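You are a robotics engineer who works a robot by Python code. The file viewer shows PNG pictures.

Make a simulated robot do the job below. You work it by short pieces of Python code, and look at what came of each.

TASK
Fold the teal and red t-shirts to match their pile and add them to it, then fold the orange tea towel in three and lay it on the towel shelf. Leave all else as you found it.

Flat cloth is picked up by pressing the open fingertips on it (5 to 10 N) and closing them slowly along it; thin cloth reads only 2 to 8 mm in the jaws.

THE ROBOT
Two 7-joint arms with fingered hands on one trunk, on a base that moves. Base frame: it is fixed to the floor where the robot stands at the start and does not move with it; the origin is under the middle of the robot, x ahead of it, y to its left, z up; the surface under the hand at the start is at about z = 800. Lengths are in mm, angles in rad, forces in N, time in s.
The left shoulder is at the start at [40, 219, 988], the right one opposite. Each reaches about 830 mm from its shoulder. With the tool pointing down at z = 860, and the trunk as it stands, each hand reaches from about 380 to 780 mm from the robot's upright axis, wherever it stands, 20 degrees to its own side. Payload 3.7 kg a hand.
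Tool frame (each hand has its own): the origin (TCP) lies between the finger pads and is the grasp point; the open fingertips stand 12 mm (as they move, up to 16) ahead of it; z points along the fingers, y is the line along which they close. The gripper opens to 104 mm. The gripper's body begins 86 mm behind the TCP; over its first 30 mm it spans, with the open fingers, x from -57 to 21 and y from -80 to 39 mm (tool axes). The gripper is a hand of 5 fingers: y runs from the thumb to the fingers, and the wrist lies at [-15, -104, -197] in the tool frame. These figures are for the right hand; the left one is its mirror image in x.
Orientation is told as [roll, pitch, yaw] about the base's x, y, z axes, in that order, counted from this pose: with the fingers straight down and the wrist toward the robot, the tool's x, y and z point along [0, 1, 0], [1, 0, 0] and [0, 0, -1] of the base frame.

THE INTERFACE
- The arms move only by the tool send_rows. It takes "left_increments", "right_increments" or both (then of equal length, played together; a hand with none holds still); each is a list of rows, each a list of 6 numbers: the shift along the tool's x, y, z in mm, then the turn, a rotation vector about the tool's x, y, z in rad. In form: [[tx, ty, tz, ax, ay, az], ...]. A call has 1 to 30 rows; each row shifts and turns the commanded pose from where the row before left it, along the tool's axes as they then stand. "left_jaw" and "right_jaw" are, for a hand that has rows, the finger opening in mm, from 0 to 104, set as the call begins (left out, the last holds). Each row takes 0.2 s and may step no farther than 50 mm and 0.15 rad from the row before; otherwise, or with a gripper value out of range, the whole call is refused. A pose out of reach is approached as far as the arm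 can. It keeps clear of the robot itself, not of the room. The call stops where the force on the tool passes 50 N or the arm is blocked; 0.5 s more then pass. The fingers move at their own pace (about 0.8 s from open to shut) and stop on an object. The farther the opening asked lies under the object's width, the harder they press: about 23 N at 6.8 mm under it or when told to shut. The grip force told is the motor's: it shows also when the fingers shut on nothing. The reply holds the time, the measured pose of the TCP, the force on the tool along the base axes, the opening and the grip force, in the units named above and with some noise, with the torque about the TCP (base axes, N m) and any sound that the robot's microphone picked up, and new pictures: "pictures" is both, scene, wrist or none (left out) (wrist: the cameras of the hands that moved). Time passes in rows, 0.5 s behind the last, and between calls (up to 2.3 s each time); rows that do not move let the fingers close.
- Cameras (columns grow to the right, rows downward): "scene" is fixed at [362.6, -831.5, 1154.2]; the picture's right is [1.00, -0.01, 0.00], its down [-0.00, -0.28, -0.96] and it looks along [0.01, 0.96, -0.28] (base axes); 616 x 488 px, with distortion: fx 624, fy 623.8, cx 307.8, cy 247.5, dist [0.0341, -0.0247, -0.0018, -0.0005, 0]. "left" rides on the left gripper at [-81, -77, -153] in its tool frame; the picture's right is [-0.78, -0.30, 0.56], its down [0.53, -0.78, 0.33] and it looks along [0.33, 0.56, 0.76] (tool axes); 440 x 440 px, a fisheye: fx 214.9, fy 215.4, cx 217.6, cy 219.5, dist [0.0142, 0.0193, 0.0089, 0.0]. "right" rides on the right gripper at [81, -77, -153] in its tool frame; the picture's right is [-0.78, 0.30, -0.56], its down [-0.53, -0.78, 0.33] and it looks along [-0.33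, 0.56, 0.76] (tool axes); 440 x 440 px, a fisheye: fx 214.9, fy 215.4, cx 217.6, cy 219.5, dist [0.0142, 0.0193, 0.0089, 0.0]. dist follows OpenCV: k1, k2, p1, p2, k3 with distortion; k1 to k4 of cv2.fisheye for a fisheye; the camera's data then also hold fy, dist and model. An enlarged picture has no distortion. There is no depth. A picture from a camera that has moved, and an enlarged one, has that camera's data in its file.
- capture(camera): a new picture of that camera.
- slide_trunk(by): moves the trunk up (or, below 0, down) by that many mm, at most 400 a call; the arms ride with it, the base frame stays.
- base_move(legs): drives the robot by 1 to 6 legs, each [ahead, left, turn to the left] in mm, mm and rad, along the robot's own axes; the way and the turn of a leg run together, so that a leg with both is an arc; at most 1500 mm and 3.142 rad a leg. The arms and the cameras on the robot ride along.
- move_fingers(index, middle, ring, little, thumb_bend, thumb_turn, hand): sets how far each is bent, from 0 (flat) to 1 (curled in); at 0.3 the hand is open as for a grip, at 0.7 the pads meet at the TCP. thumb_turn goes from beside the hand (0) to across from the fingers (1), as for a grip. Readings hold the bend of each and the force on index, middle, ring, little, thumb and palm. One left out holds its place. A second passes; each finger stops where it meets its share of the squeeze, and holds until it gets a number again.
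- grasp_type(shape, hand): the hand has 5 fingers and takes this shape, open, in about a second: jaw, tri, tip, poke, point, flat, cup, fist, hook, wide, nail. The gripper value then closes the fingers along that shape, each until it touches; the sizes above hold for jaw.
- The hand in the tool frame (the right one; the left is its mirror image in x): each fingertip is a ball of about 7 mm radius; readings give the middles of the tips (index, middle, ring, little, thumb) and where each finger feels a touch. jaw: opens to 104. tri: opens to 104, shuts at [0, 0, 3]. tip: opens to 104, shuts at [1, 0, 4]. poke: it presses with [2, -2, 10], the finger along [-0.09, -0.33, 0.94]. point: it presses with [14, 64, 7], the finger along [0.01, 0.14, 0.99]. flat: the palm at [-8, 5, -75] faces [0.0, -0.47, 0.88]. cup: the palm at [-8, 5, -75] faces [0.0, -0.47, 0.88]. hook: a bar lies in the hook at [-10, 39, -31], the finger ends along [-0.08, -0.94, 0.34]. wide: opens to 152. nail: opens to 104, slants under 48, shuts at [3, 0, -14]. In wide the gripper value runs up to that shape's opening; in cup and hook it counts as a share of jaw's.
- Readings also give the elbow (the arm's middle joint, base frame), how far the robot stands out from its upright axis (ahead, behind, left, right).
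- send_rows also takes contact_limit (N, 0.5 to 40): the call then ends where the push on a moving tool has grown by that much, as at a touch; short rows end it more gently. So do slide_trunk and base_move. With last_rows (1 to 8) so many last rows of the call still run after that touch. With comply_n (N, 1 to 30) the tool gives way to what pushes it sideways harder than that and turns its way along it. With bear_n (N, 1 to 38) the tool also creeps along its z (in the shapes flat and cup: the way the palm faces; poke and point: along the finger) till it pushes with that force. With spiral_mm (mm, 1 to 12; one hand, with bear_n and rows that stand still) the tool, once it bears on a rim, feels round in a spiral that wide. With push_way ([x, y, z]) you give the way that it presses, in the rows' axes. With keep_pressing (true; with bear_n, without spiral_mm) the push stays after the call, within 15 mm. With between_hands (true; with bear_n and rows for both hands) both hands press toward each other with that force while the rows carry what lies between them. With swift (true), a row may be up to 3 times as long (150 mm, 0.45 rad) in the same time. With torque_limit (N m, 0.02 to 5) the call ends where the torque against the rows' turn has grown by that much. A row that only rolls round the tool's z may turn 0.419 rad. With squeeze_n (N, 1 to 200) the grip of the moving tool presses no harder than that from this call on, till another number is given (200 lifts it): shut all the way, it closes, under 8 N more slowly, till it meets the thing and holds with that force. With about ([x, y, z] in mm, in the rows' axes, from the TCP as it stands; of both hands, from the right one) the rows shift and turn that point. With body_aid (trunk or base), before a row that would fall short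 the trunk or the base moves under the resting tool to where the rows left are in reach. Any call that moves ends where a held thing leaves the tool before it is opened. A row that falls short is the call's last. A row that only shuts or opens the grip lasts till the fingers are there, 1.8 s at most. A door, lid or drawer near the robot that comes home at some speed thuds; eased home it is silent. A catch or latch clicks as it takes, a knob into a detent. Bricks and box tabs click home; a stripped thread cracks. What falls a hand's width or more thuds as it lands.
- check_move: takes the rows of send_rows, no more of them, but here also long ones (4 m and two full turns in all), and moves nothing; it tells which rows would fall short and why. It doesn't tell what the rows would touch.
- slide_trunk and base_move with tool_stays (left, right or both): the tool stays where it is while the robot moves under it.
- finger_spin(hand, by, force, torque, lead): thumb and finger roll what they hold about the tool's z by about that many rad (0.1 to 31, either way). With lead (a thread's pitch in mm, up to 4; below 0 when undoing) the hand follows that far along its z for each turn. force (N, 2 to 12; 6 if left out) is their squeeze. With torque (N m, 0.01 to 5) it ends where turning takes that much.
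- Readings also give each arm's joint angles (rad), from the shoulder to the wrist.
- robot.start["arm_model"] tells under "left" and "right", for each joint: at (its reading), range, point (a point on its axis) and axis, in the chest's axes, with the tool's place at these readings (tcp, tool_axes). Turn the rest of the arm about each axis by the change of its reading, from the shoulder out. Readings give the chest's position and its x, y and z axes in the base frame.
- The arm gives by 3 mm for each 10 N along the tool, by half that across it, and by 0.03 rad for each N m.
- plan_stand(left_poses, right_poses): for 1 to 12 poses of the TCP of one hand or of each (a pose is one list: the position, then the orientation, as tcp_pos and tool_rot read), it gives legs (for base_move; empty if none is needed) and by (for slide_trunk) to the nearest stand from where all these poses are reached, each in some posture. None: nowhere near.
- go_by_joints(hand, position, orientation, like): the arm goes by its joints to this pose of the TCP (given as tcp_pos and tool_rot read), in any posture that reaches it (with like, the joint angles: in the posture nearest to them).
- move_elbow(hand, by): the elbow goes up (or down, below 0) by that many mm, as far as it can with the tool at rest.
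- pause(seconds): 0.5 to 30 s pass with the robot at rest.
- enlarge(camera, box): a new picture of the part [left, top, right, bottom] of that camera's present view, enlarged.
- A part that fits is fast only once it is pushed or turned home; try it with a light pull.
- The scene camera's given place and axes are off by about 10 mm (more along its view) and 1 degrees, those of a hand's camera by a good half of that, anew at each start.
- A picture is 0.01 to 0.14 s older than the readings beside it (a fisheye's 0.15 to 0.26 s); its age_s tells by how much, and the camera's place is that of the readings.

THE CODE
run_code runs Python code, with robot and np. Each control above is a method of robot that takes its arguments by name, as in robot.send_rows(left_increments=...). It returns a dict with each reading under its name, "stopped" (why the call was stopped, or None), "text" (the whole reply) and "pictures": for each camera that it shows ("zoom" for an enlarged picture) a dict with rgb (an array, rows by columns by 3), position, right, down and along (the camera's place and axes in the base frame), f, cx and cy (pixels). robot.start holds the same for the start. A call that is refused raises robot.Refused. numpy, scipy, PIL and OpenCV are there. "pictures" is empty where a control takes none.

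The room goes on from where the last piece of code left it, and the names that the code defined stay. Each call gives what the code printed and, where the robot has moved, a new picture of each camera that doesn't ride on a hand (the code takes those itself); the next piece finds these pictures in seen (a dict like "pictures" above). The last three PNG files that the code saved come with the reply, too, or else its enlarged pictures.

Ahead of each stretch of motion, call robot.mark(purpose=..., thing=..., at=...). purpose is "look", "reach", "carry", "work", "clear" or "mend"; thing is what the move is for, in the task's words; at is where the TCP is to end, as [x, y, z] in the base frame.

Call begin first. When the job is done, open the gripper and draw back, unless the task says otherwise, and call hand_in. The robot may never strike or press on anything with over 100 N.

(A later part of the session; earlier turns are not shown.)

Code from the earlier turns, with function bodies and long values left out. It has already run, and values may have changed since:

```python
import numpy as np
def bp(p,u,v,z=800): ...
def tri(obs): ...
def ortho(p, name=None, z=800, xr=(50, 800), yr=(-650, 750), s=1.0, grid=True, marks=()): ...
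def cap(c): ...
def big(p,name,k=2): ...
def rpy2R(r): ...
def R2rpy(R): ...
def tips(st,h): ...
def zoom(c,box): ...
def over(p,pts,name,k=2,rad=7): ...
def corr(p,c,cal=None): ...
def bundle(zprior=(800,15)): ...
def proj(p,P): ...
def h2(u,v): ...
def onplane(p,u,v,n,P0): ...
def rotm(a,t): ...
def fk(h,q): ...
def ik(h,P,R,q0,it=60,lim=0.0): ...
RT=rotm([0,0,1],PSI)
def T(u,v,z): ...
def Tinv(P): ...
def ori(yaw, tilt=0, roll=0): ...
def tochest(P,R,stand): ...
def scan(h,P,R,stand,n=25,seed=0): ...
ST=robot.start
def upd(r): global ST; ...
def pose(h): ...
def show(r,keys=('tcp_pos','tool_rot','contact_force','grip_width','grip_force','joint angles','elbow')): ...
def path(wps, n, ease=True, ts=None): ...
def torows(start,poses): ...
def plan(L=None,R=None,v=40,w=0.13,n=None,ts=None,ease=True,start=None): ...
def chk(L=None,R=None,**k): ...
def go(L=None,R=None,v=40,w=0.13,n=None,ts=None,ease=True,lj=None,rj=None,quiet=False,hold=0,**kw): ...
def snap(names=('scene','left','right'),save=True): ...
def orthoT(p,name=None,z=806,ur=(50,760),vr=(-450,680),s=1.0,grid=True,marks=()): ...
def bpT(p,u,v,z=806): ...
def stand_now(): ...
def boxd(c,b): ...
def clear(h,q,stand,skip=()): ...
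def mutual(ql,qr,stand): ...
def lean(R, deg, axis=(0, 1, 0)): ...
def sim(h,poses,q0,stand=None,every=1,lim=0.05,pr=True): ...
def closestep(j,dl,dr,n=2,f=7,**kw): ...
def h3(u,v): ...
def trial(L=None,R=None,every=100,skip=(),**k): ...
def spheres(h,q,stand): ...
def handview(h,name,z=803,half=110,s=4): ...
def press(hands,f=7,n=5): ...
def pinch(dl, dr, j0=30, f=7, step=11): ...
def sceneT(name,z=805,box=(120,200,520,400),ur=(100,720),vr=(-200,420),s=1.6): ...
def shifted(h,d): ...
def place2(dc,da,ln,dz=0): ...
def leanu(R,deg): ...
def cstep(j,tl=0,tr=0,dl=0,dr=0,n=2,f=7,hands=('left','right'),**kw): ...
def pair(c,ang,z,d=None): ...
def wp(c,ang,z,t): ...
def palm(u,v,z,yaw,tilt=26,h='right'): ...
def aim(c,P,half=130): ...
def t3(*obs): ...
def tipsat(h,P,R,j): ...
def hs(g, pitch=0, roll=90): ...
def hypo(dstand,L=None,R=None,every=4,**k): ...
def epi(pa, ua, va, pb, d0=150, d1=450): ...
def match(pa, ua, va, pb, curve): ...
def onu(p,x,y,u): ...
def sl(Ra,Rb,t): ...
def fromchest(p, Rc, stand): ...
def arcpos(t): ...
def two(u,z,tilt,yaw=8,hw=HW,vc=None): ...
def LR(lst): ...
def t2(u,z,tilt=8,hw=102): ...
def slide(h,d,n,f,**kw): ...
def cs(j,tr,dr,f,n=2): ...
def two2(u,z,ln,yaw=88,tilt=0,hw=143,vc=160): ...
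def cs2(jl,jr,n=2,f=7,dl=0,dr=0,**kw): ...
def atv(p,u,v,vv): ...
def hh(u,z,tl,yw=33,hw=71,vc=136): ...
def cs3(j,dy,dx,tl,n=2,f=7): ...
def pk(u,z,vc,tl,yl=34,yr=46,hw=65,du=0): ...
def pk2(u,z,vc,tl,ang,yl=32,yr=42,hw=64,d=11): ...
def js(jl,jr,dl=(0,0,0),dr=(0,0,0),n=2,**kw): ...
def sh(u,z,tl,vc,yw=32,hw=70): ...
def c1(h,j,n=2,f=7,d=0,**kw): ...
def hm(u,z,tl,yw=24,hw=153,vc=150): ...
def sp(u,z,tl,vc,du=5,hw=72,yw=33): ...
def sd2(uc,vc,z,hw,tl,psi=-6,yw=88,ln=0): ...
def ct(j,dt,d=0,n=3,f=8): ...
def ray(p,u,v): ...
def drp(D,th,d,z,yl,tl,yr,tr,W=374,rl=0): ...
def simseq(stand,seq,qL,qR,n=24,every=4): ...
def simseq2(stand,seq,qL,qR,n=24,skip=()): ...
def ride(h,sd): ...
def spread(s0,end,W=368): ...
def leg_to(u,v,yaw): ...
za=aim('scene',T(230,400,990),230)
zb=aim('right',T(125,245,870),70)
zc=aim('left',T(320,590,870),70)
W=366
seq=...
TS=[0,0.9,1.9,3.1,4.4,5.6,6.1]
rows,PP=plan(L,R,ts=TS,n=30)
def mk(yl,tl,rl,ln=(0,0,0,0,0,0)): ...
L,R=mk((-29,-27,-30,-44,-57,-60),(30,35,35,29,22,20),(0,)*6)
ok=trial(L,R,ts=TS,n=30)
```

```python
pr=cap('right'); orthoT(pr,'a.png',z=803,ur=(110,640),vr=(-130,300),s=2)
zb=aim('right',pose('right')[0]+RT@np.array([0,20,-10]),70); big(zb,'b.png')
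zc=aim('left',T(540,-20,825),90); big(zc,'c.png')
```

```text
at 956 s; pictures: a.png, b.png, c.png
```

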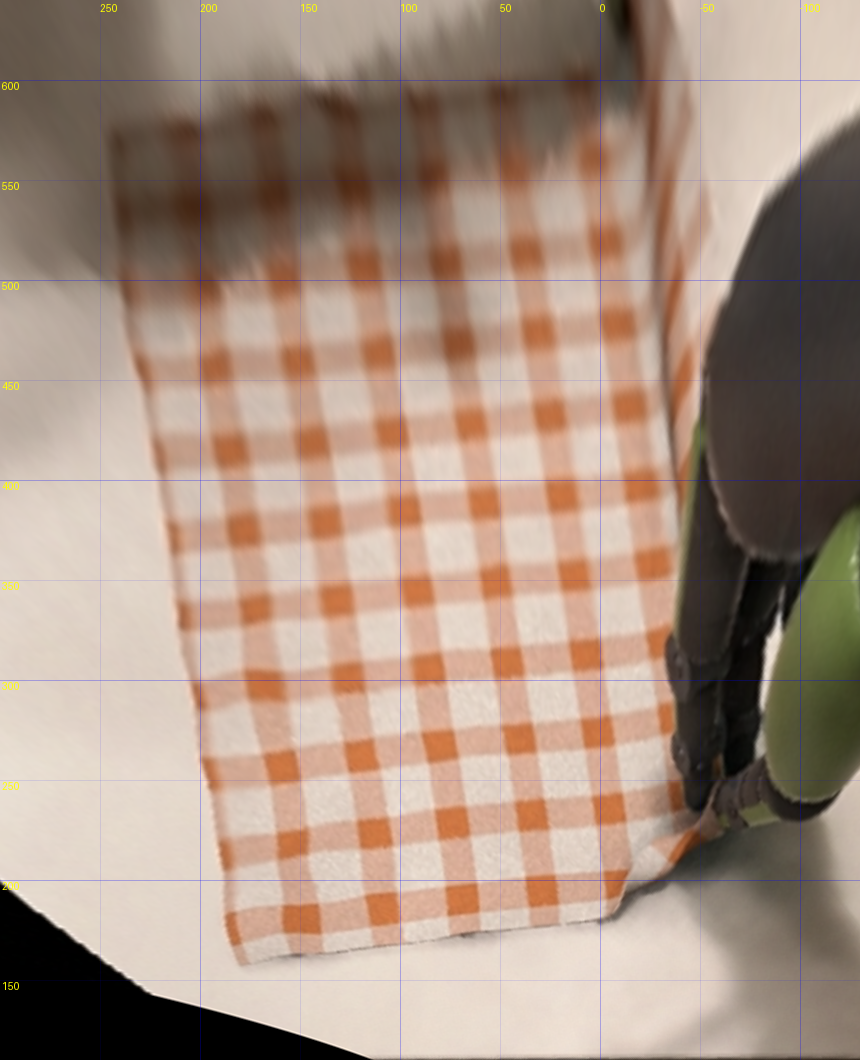

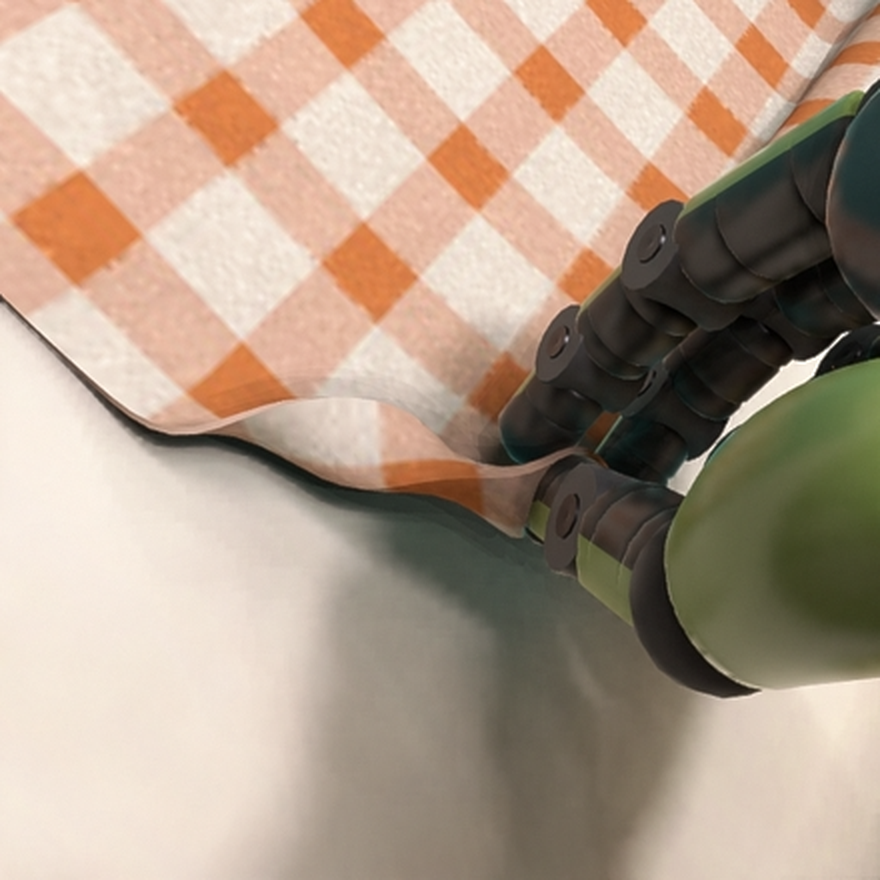

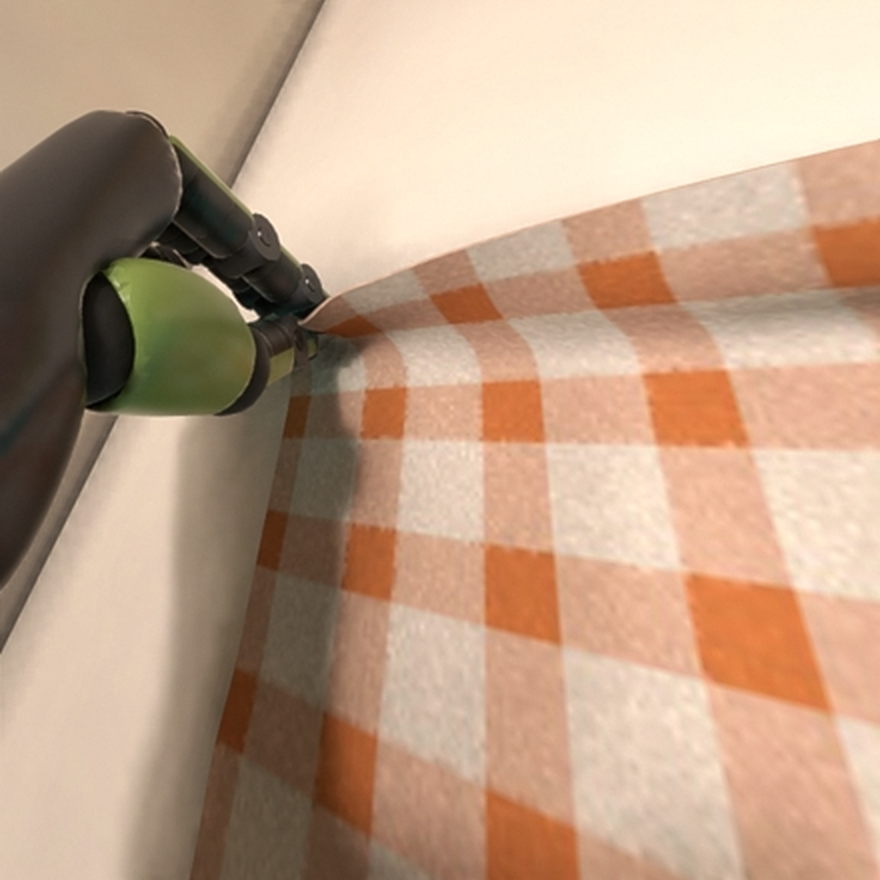

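```python
L=[(T(580,-50,824),ori(-58,19)),(T(565,-72,850),ori(-54,17)),(T(440,0,905),ori(-50,10)),(T(275,125,900),ori(-50,0))]
ok=trial(L,None,ts=[0,1,1.8,3.2,5],n=20)
SD2=(-175,-15,8,1117)
for z in (1117,1160):
  for h,P,R_ in (('left',T(175,160,815),ori(-17,0)),('right',T(214,-61,829),ori(28,2)),('left',T(430,200,825),ori(-17,12)),('right',T(465,-50,825),ori(33,12)),('left',T(560,215,815),ori(-17,14)),('right',T(595,-35,815),ori(33,14))):
    q=np.array([1.1,0.8,-1.1,1.8,0.8,-1.0,0.5]); sd=SD2[:3]+(z,)
    for _ in range(20): q,e=ik(h,*tochest(P,R_,sd),q,lim=0.05)
    print(z,h,np.round(Tinv(P)),round(e*200,1),np.round(q,2),clear(h,q,sd))
```

```text
clear {'left': ((29, 'fore', 'shelf'), 9)} mutual ((110, 'cam', 'knuckle'), 11) end q {'left': [2.17, 0.93, -2.34, 2.44, 0.91, -0.84, 1.31]}
20 rows; every row is in reach
left fingertips at the last pose, as now bent (base frame): [[278.0, 107.0, 898.0], [296.0, 110.0, 893.0], [307.0, 124.0, 899.0], [321.0, 131.0, 912.0], [287.0, 117.0, 897.0]]
1117 left [175. 160. 815.] 0.0 [ 0.83  0.92 -1.2   2.37  0.59 -1.29  0.93] (64, 'knuckle', 'table')
1117 right [214. -61. 829.] 0.0 [ 0.86  0.81 -1.21  2.37  0.52 -1.44  1.06] (21, 'elbow', 'pile')
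1117 left [430. 200. 825.] 0.0 [ 1.05  0.61 -1.14  1.45  0.83 -0.81  0.42] (76, 'knuckle', 'table')
1117 right [465. -50. 825.] 0.0 [ 1.05  0.6  -1.14  1.45  0.82 -0.82  0.43] (20, 'elbow', 'pile')
1117 left [560. 215. 815.] 0.1 [ 1.27  0.11 -1.06  0.33  1.39 -0.59 -0.47] (66, 'knuckle', 'table')
1117 right [595. -35. 815.] 0.1 [ 1.26  0.12 -1.06  0.33  1.39 -0.59 -0.47] (41, 'fore', 'pile')
1160 left [175. 160. 815.] 0.0 [ 0.74  0.91 -1.25  2.29  0.47 -1.2   0.93] (64, 'knuckle', 'table')
1160 right [214. -61. 829.] 0.0 [ 0.76  0.81 -1.25  2.3   0.39 -1.34  1.05] (44, 'palm', 'pile')
1160 left [430. 200. 825.] 0.0 [ 0.99  0.59 -1.17  1.38  0.78 -0.72  0.42] (76, 'knuckle', 'table')
1160 right [465. -50. 825.] 0.0 [ 0.99  0.58 -1.17  1.38  0.77 -0.72  0.43] (26, 'wrist', 'pile')
1160 left [560. 215. 815.] 16.3 [ 1.25 -0.02 -1.16  0.08  1.81 -0.52 -0.85] (66, 'knuckle', 'table')
1160 right [595. -35. 815.] 17.4 [ 1.24 -0.01 -1.18  0.08  1.81 -0.52 -0.83] (42, 'wrist', 'pile')
at 956 s; pictures: scene
```

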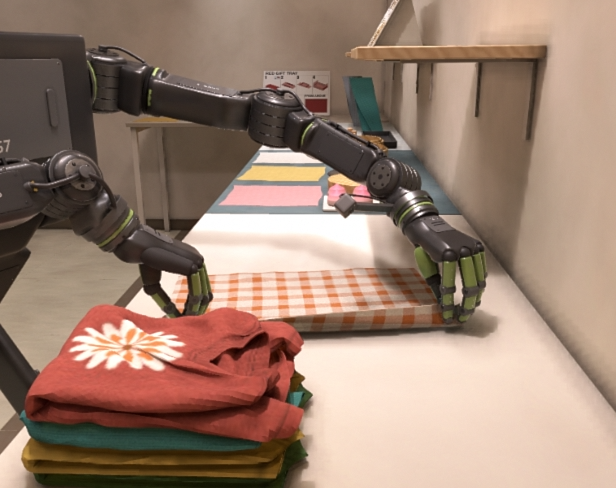

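```python
L=[(T(580,-50,824),ori(-58,19)),(T(566,-70,852),ori(-54,17)),(T(455,0,900),ori(-48,12)),(T(320,115,895),ori(-45,4))]
ok=trial(L,None,ts=[0,1.2,2,3.3,5],n=18)
if ok[0] and ok[1]>15 and ok[2]>12:
    robot.mark(purpose='clear',thing='orange tea towel',at=[float(x) for x in L[-1][0]])
    upd(robot.send_rows(left_increments=[[0,3,0,0,0,0]],left_jaw=26))
    go(L,None,ts=[0,1.2,2,3.3,5],n=18,lj=36,squeeze_n=14)
    pr=cap('right'); orthoT(pr,'a.png',z=803,ur=(110,640),vr=(-130,300),s=2)
    sceneT('b.png',z=803,box=(150,200,560,400),ur=(100,720),vr=(-160,360),s=1.7)
```

```text
clear {'left': ((34, 'fore', 'shelf'), 8)} mutual ((108, 'cam', 'knuckle'), 11) end q {'left': [2.09, 0.93, -2.3, 2.34, 0.81, -0.84, 1.37]}
18 rows; every row is in reach
left fingertips at the last pose, as now bent (base frame): [[322.0, 92.0, 893.0], [340.0, 97.0, 889.0], [350.0, 112.0, 894.0], [362.0, 121.0, 908.0], [330.0, 103.0, 892.0]]
t 960.9 stopped: None base [-117.3, 154.3, -0.492] chest [-115.1, 151.7, 1117.9]
  left T [320.0, 117.0, 896.0] tcp_pos=[328.1, 93.0, 895.8] tool_rot=[0.0, -0.069, -0.864] contact_force=[-0.1, -0.5, -0.6] grip_width=34.6 grip_force=0.1 joint angles=[1.927, 1.012, -2.107, 2.34, 0.838, -0.923, 1.25] elbow=[297.6, 470.7, 1171.0]
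  right T [215.0, -60.0, 827.0] tcp_pos=[210.1, -75.5, 826.9] tool_rot=[-0.001, -0.063, 0.31] contact_force=[0.1, 0.4, 0.1] grip_width=3.1 grip_force=22.2 joint angles=[1.147, 0.771, -1.471, 2.206, 0.756, -1.023, 0.737] elbow=[-91.9, -346.5, 1020.5]
   left joints allow a turn about the tool's z of: [0.524, -1.92] | stops so far: 1, the hardest at 65 N
at 961 s; pictures: scene, a.png, b.png
```

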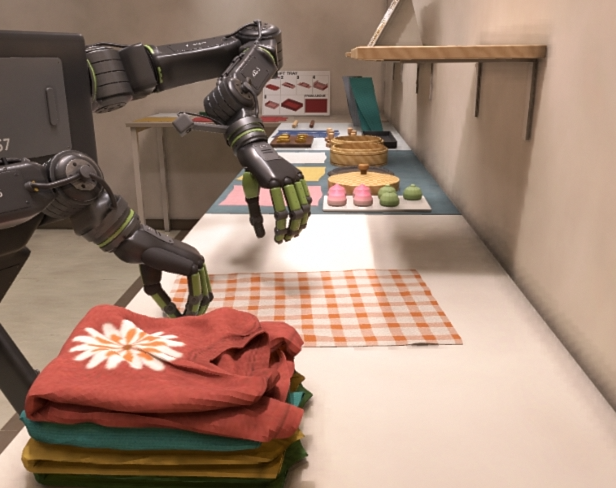

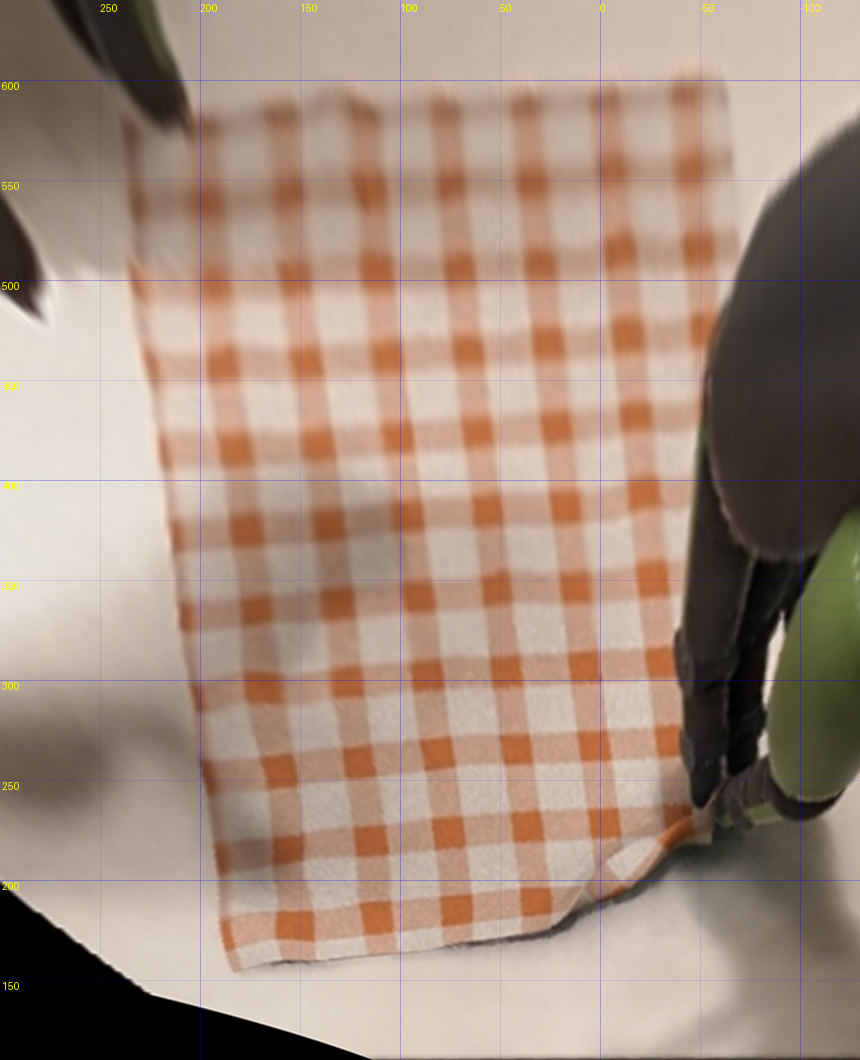

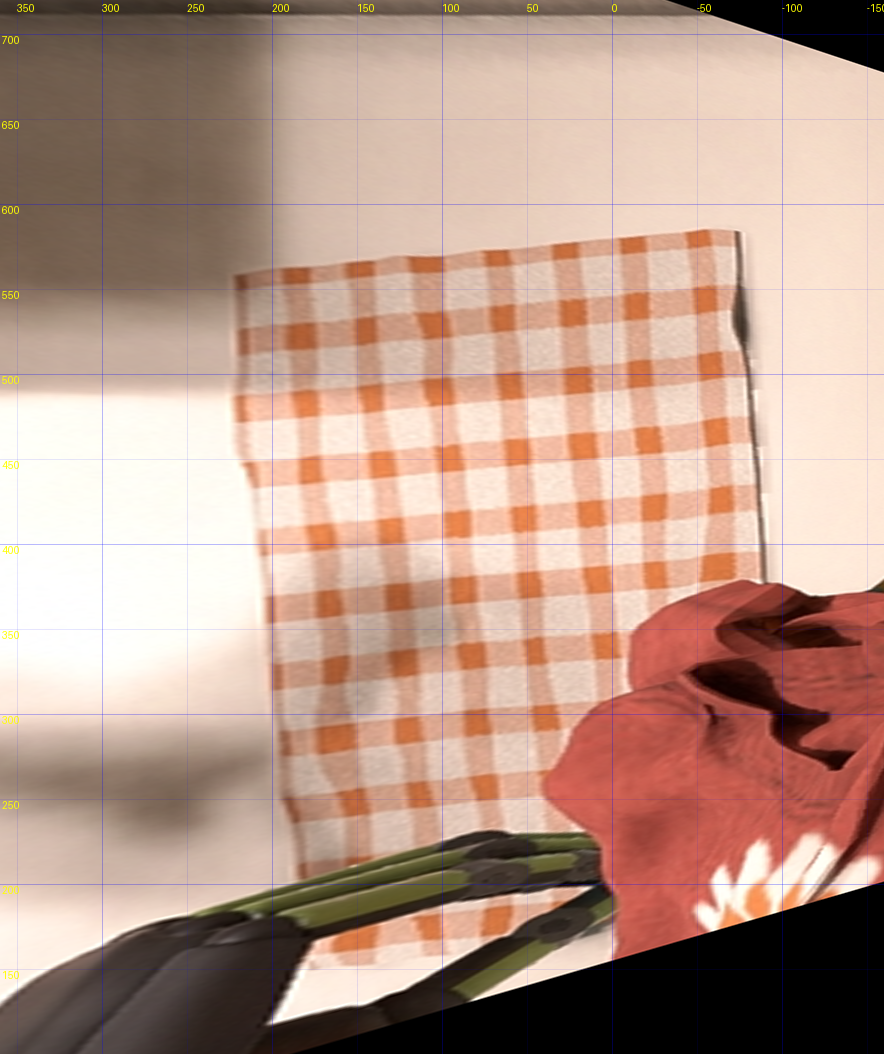

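```python
s=stand_now()
for SD2 in ((-170,40,3,1117),(-170,60,0,1117)):
    q=np.array(ST['right_joint angles']); P,R_=pose('right'); out=[]
    for f in np.linspace(0,1,8):
        sd=tuple(np.array(s)*(1-f)+np.array(SD2)*f); q,e=ik('right',*tochest(P,R_,sd),q,lim=0.02); out.append((round(e*200,1),clear('right',q,sd)[:2]))
    print(SD2,out,np.round(q,2))
    for P2,R2 in ((T(300,-75,930),ori(26,4)),(T(440,-65,830),ori(28,8)),(T(570,-55,815),ori(28,14))):
        for _ in range(4): q,e=ik('right',*tochest(P2,R2,SD2),q,lim=0.02)
        print('  ',round(e*200,1),np.round(q,2),clear('right',q,SD2))
    print('L rides to',np.round(Tinv(ride('left',SD2)[0])))
```

```text
(-170, 40, 3, 1117) [(np.float64(0.0), (45, 'palm')), (np.float64(0.0), (45, 'palm')), (np.float64(0.0), (45, 'palm')), (np.float64(0.0), (45, 'palm')), (np.float64(0.0), (45, 'palm')), (np.float64(0.0), (45, 'palm')), (np.float64(0.0), (45, 'palm')), (np.float64(0.0), (45, 'palm'))] [ 1.03  0.92 -1.42  2.4   0.5  -1.31  1.18]
   0.0 [ 1.32  0.93 -1.27  2.16  0.98 -1.24  0.85] (101, 'knuckle', 'pile')
   0.0 [ 1.19  0.69 -1.36  1.54  0.91 -0.82  0.54] (35, 'flange', 'pile')
   0.0 [ 1.25  0.33 -1.33  0.74  1.33 -0.55 -0.08] (27, 'wrist', 'pile')
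L rides to [240. 219. 895.]
(-170, 60, 0, 1117) [(np.float64(0.0), (45, 'palm')), (np.float64(0.0), (45, 'palm')), (np.float64(0.0), (45, 'palm')), (np.float64(0.0), (45, 'palm')), (np.float64(0.0), (45, 'palm')), (np.float64(0.0), (45, 'palm')), (np.float64(0.0), (45, 'palm')), (np.float64(0.0), (45, 'palm'))] [ 1.04  0.94 -1.42  2.37  0.53 -1.24  1.12]
   0.0 [ 1.34  0.92 -1.29  2.12  1.02 -1.19  0.78] (101, 'knuckle', 'pile')
   0.1 [ 1.21  0.66 -1.37  1.49  0.98 -0.79  0.46] (35, 'flange', 'pile')
   0.0 [ 1.26  0.25 -1.31  0.62  1.45 -0.56 -0.26] (27, 'wrist', 'pile')
L rides to [248. 218. 895.]
at 961 s; pictures: none, as the robot has not moved
```

```python
robot.mark(purpose='reach',thing='orange tea towel',at=[float(x) for x in T(168,158,815)])
lg=leg_to(-170,45,2); print(lg)
r=upd(robot.base_move(legs=[lg],tool_stays='right')); show(r); print(stand_now())
pl=cap('left'); orthoT(pl,'a.png',z=803,ur=(110,640),vr=(-150,300),s=2)
```

```text
[-24.78032364606425, -105.23109186452433, 0.4527300918301276]
t 965.1 stopped: None base [-169.6, 56.0, -0.041] chest [-168.2, 59.8, 1116.9]
  left T [242.0, 216.0, 895.0] tcp_pos=[257.4, 197.8, 894.8] tool_rot=[-0.001, -0.067, -0.411] contact_force=[1.3, 0.4, 0.0] grip_width=34.6 grip_force=0.0 joint angles=[1.925, 1.009, -2.107, 2.337, 0.84, -0.923, 1.251] elbow=[67.4, 526.0, 1171.8]
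  right T [215.0, -60.0, 827.0] tcp_pos=[209.7, -75.3, 827.2] tool_rot=[-0.003, -0.069, 0.305] contact_force=[0.2, 0.8, 0.0] grip_width=3.1 grip_force=22.1 joint angles=[1.018, 0.918, -1.4, 2.389, 0.499, -1.3, 1.155] elbow=[30.0, -411.4, 1012.4]
   stops so far: 1, the hardest at 65 N
(np.float64(-172.16916884741838), np.float64(47.17051301808309), np.float64(1.900873039963625), np.float64(1116.9))
at 965 s; pictures: scene, a.png
```

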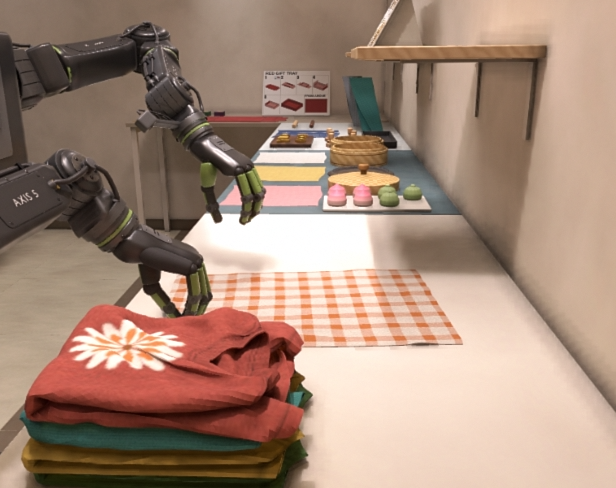

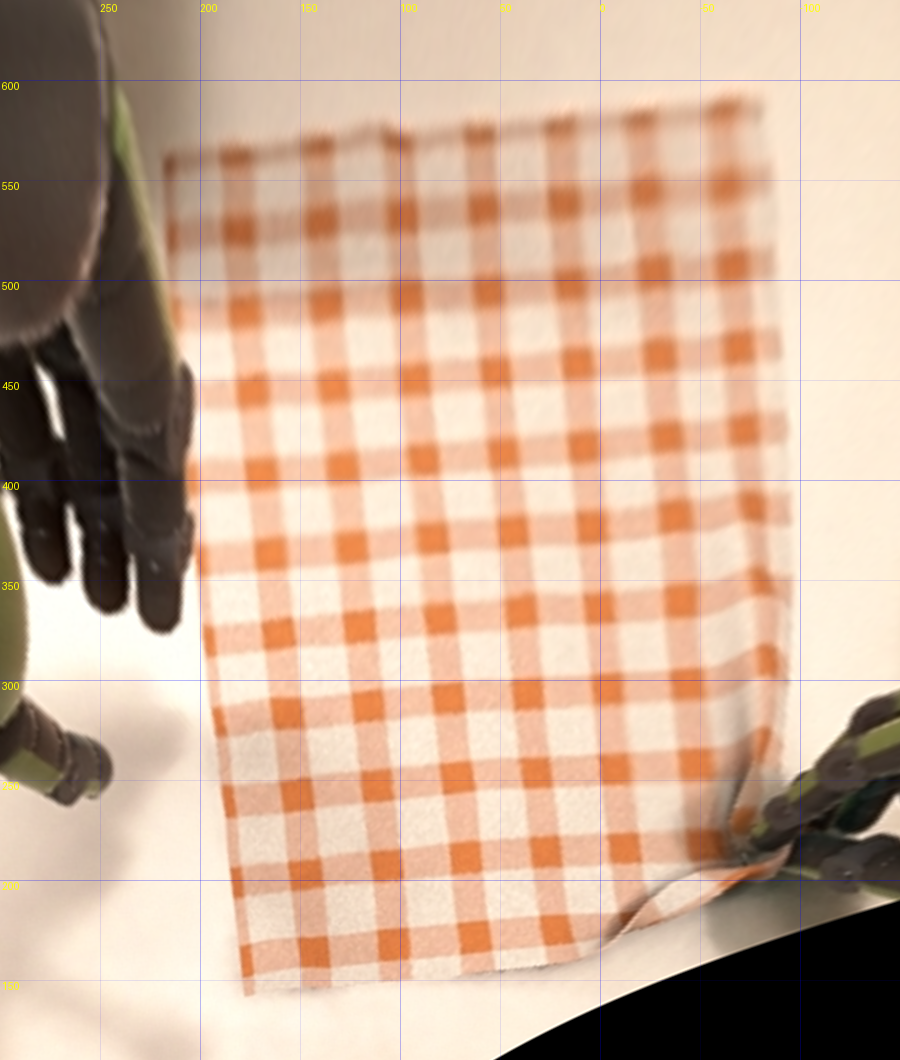

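```python
L=[(T(185,175,865),ori(-19,0)),(T(160,159,830),ori(-18,-2))]
ok=trial(L,None,v=22,skip=('table',))
if ok[0] and ok[1]>15 and ok[2]>12:
    go(L,None,v=22,lj=32)
    handview('left','a.png',z=803,half=60,s=7)
```

```text
clear {'left': ((213, 'knuckle', 'shelf'), 0)} mutual ((74, 'cam', 'cam'), 7) end q {'left': [1.69, 0.73, -2.11, 2.47, 0.6, -1.2, 1.66]}
8 rows; every row is in reach
left fingertips at the last pose, as now bent (base frame): [[191.0, 134.0, 826.0], [198.0, 149.0, 826.0], [204.0, 165.0, 829.0], [213.0, 177.0, 842.0], [147.0, 158.0, 829.0]]
t 967.7 stopped: None base [-169.6, 56.1, -0.041] chest [-168.1, 59.3, 1117.0]
  left T [158.0, 160.0, 831.0] tcp_pos=[169.8, 147.7, 830.6] tool_rot=[-0.002, 0.033, -0.393] contact_force=[0.6, 0.5, -0.8] grip_width=31.8 grip_force=0.0 joint angles=[1.682, 0.763, -2.107, 2.489, 0.592, -1.203, 1.644] elbow=[131.7, 472.6, 1134.7]
  right T [215.0, -60.0, 828.0] tcp_pos=[210.1, -75.8, 828.0] tool_rot=[-0.001, -0.069, 0.305] contact_force=[-0.2, -0.8, 0.0] grip_width=3.1 grip_force=22.1 joint angles=[1.016, 0.918, -1.4, 2.391, 0.497, -1.3, 1.157] elbow=[30.0, -411.4, 1012.4]
   left joints allow a turn about the tool's z of: [0.873, -1.396] | stops so far: 1, the hardest at 65 N
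at 968 s; pictures: scene, a.png
```

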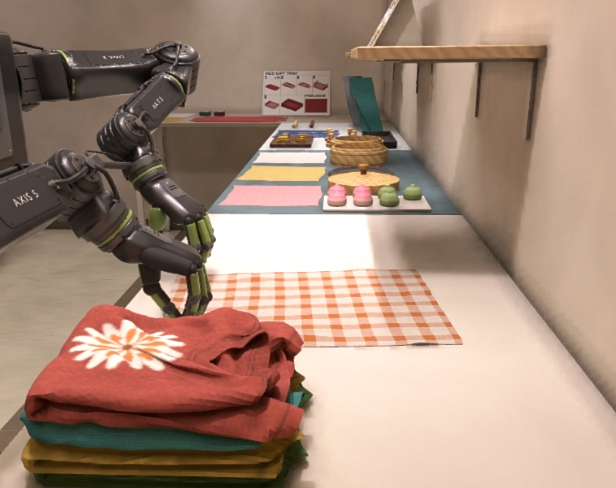

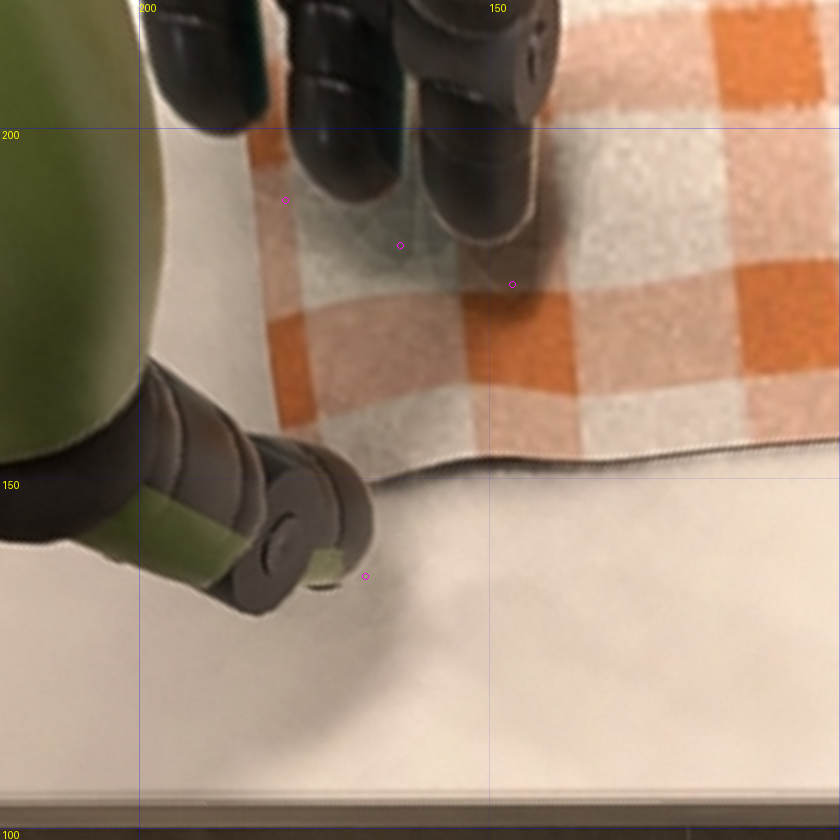

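```python
go([(T(165,156,815),ori(-18,-1))],None,v=10,quiet=True)
c1('left',32,n=3,f=7,squeeze_n=16)
for j in (22,12): c1('left',j,n=2,f=7)
handview('left','a.png',z=803,half=60,s=7)
```

```text
32 [165.0, 156.0, 813.0] [0.1, 0.0, 7.4] 31.9 0.1 [801.6, 801.9, 803.7] None
22 [168.0, 157.0, 812.0] [-0.3, -0.3, 5.7] 16.9 1.7 [802.7, 801.4, 802.7] None
12 [168.0, 157.0, 811.0] [1.7, 0.3, 8.4] 9.3 3.0 [801.2, 801.6, 803.2] None
at 972 s; pictures: scene, a.png
```

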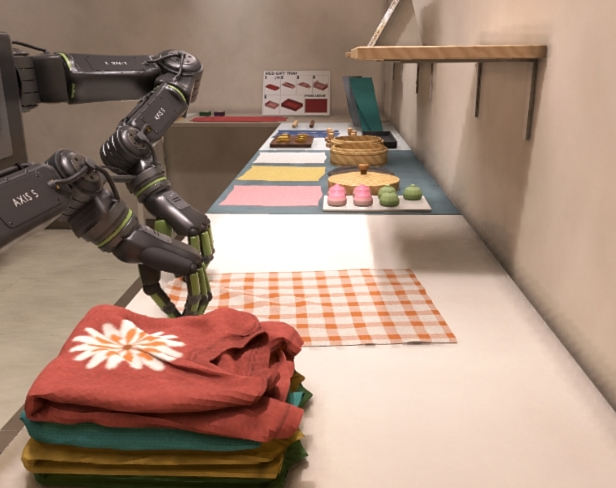

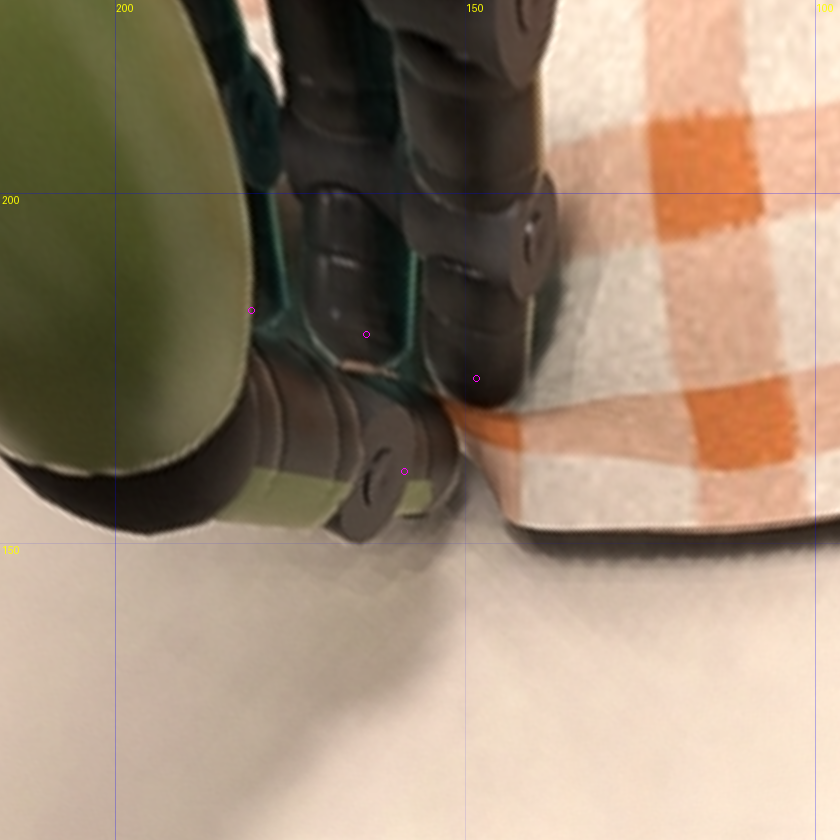

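```python
c1('left',0,n=3,f=6,squeeze_n=14)
print(ST['left_fingertips'])
pl=cap('left'); orthoT(pl,'a.png',z=803,ur=(110,640),vr=(-150,300),s=2)
sceneT('b.png',z=803,box=(150,200,560,400),ur=(100,720),vr=(-160,360),s=1.7)
zc=aim('left',pose('left')[0],40); big(zc,'c.png')
```

```text
0 [167.0, 156.0, 813.0] [0.7, -0.8, 5.7] 4.2 13.6 [802.3, 802.2, 804.3] None
[[-6.1, 8.2, 3.3], [10.9, 5.6, 3.4], [27.7, 4.0, -0.3], [42.6, 5.3, -11.9], [-0.7, -6.8, 1.5]]
at 974 s; pictures: scene, a.png, b.png, c.png
```

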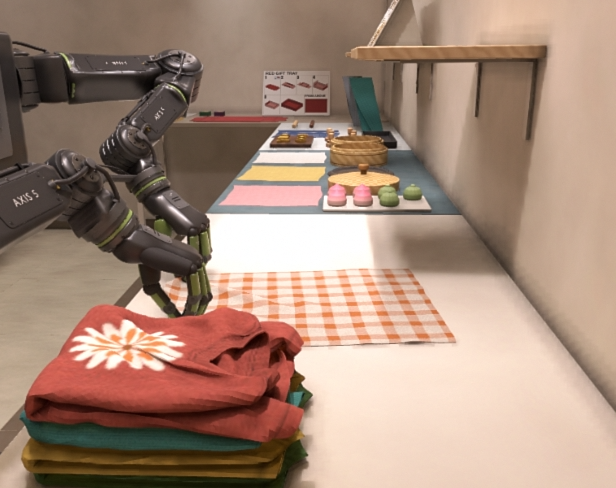

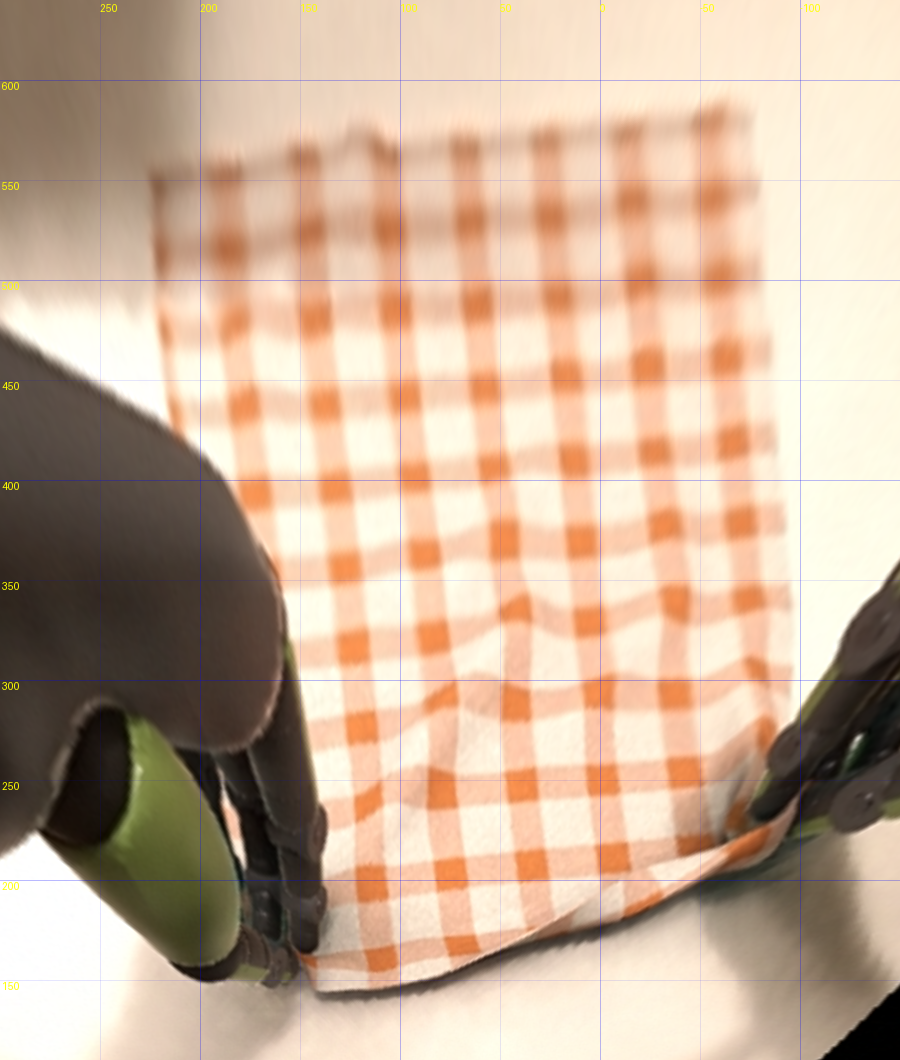

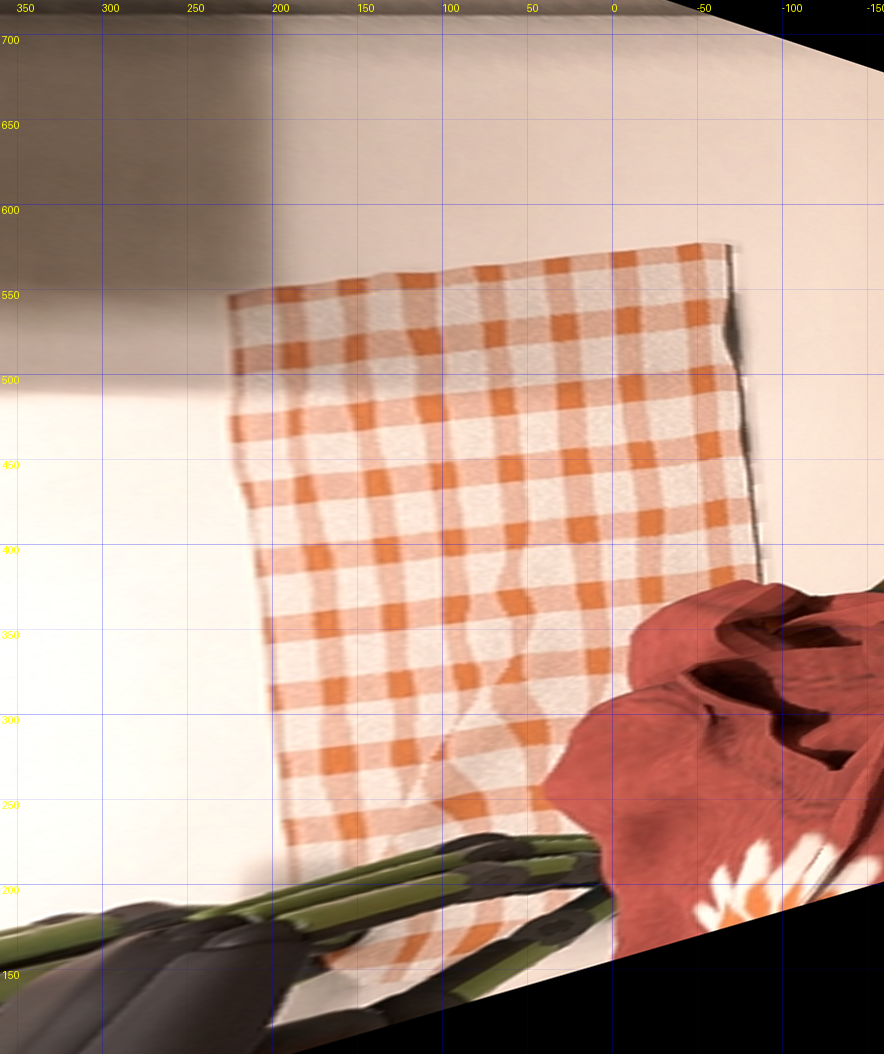

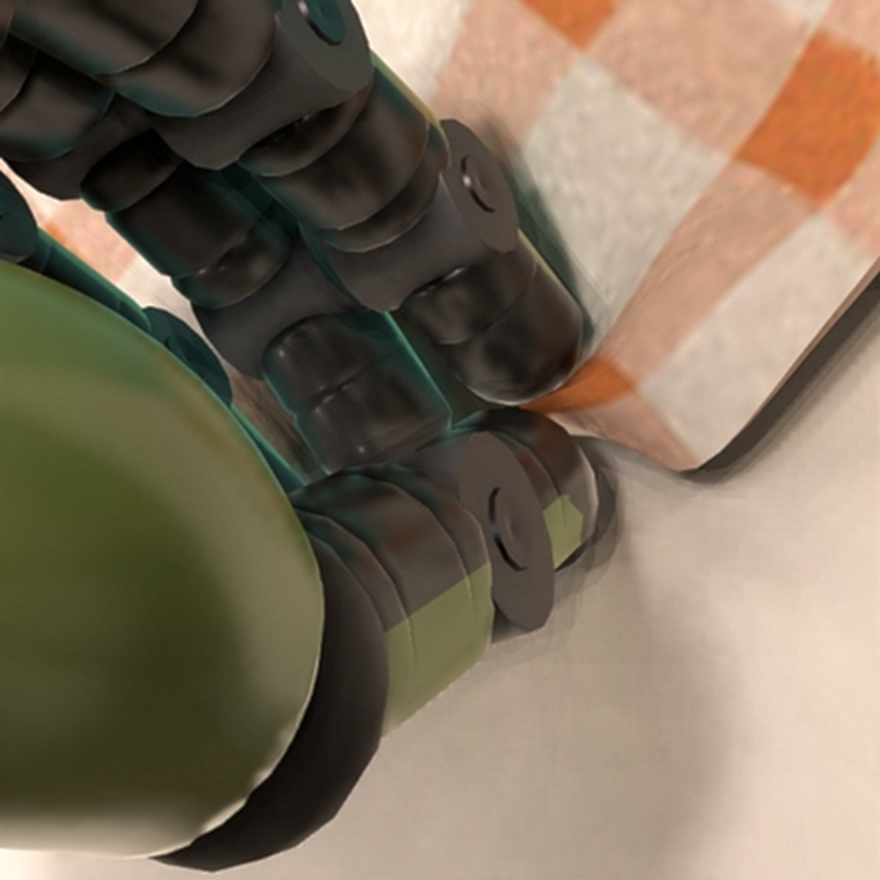

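```python
TW={'A':np.array([550.,226]),'C':np.array([580.,-71]),'th':5.8}
def tw(x,z,yl=-18,yr=26,tl=0,il=25,ir=21,xr=None):
    a=np.radians(TW['th']); e1=np.array([np.cos(a),np.sin(a)]); e2=np.array([e1[1],-e1[0]])
    xr=x if xr is None else xr
    return (T(*(TW['A']+x*e1+il*e2),z),ori(yl,tl)),(T(*(TW['C']+xr*e1-ir*e2),z),ori(yr,tl))
robot.mark(purpose='work',thing='orange tea towel',at=[float(x) for x in tw(-170,824)[0][0]])
a,b=tw(-380,850,il=28,ir=32,xr=-372,tl=1)
ok=trial([a],[b],v=14,skip=('table',))
if ok[0] and ok[1]>15 and ok[2]>12:
    go([a],[b],v=14)
    zc=aim('left',pose('left')[0],55); big(zc,'c.png')
    zb=aim('right',pose('left')[0],40); big(zb,'b.png')
```

```text
clear {'left': ((261, 'cam', 'pile'), 0), 'right': ((45, 'palm', 'pile'), 0)} mutual ((78, 'cam', 'cam'), 0) end q {'left': [1.72, 0.78, -2.07, 2.49, 0.61, -1.2, 1.62], 'right': [1.09, 1.0, -1.37, 2.42, 0.69, -1.26, 1.04]}
4 rows; every row is in reach
left fingertips at the last pose, as now bent (base frame): [[190.0, 138.0, 843.0], [194.0, 155.0, 844.0], [198.0, 172.0, 847.0], [205.0, 185.0, 859.0], [178.0, 149.0, 844.0]]
right fingertips at the last pose, as now bent (base frame): [[206.0, -83.0, 846.0], [212.0, -99.0, 847.0], [214.0, -114.0, 850.0], [220.0, -128.0, 862.0], [200.0, -93.0, 850.0]]
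t 974.8 stopped: None base [-169.6, 56.1, -0.041] chest [-167.0, 56.7, 1117.4]
  left T [173.0, 160.0, 847.0] tcp_pos=[184.8, 147.0, 847.4] tool_rot=[0.004, -0.012, -0.382] contact_force=[0.6, -2.3, -0.3] grip_width=4.6 grip_force=14.1 joint angles=[1.695, 0.78, -2.059, 2.487, 0.6, -1.218, 1.625] elbow=[123.6, 473.4, 1137.7]
  right T [205.0, -77.0, 849.0] tcp_pos=[198.4, -92.4, 849.2] tool_rot=[0.004, -0.019, 0.38] contact_force=[-0.2, 2.3, -1.4] grip_width=3.1 grip_force=22.2 joint angles=[1.087, 1.002, -1.358, 2.421, 0.693, -1.255, 1.033] elbow=[19.5, -427.5, 1035.7]
   left joints allow a turn about the tool's z of: [0.873, -1.396] | right joints allow a turn about the tool's z of: [1.745, -4.014] | stops so far: 1, the hardest at 65 N
at 975 s; pictures: scene, c.png, b.png
```

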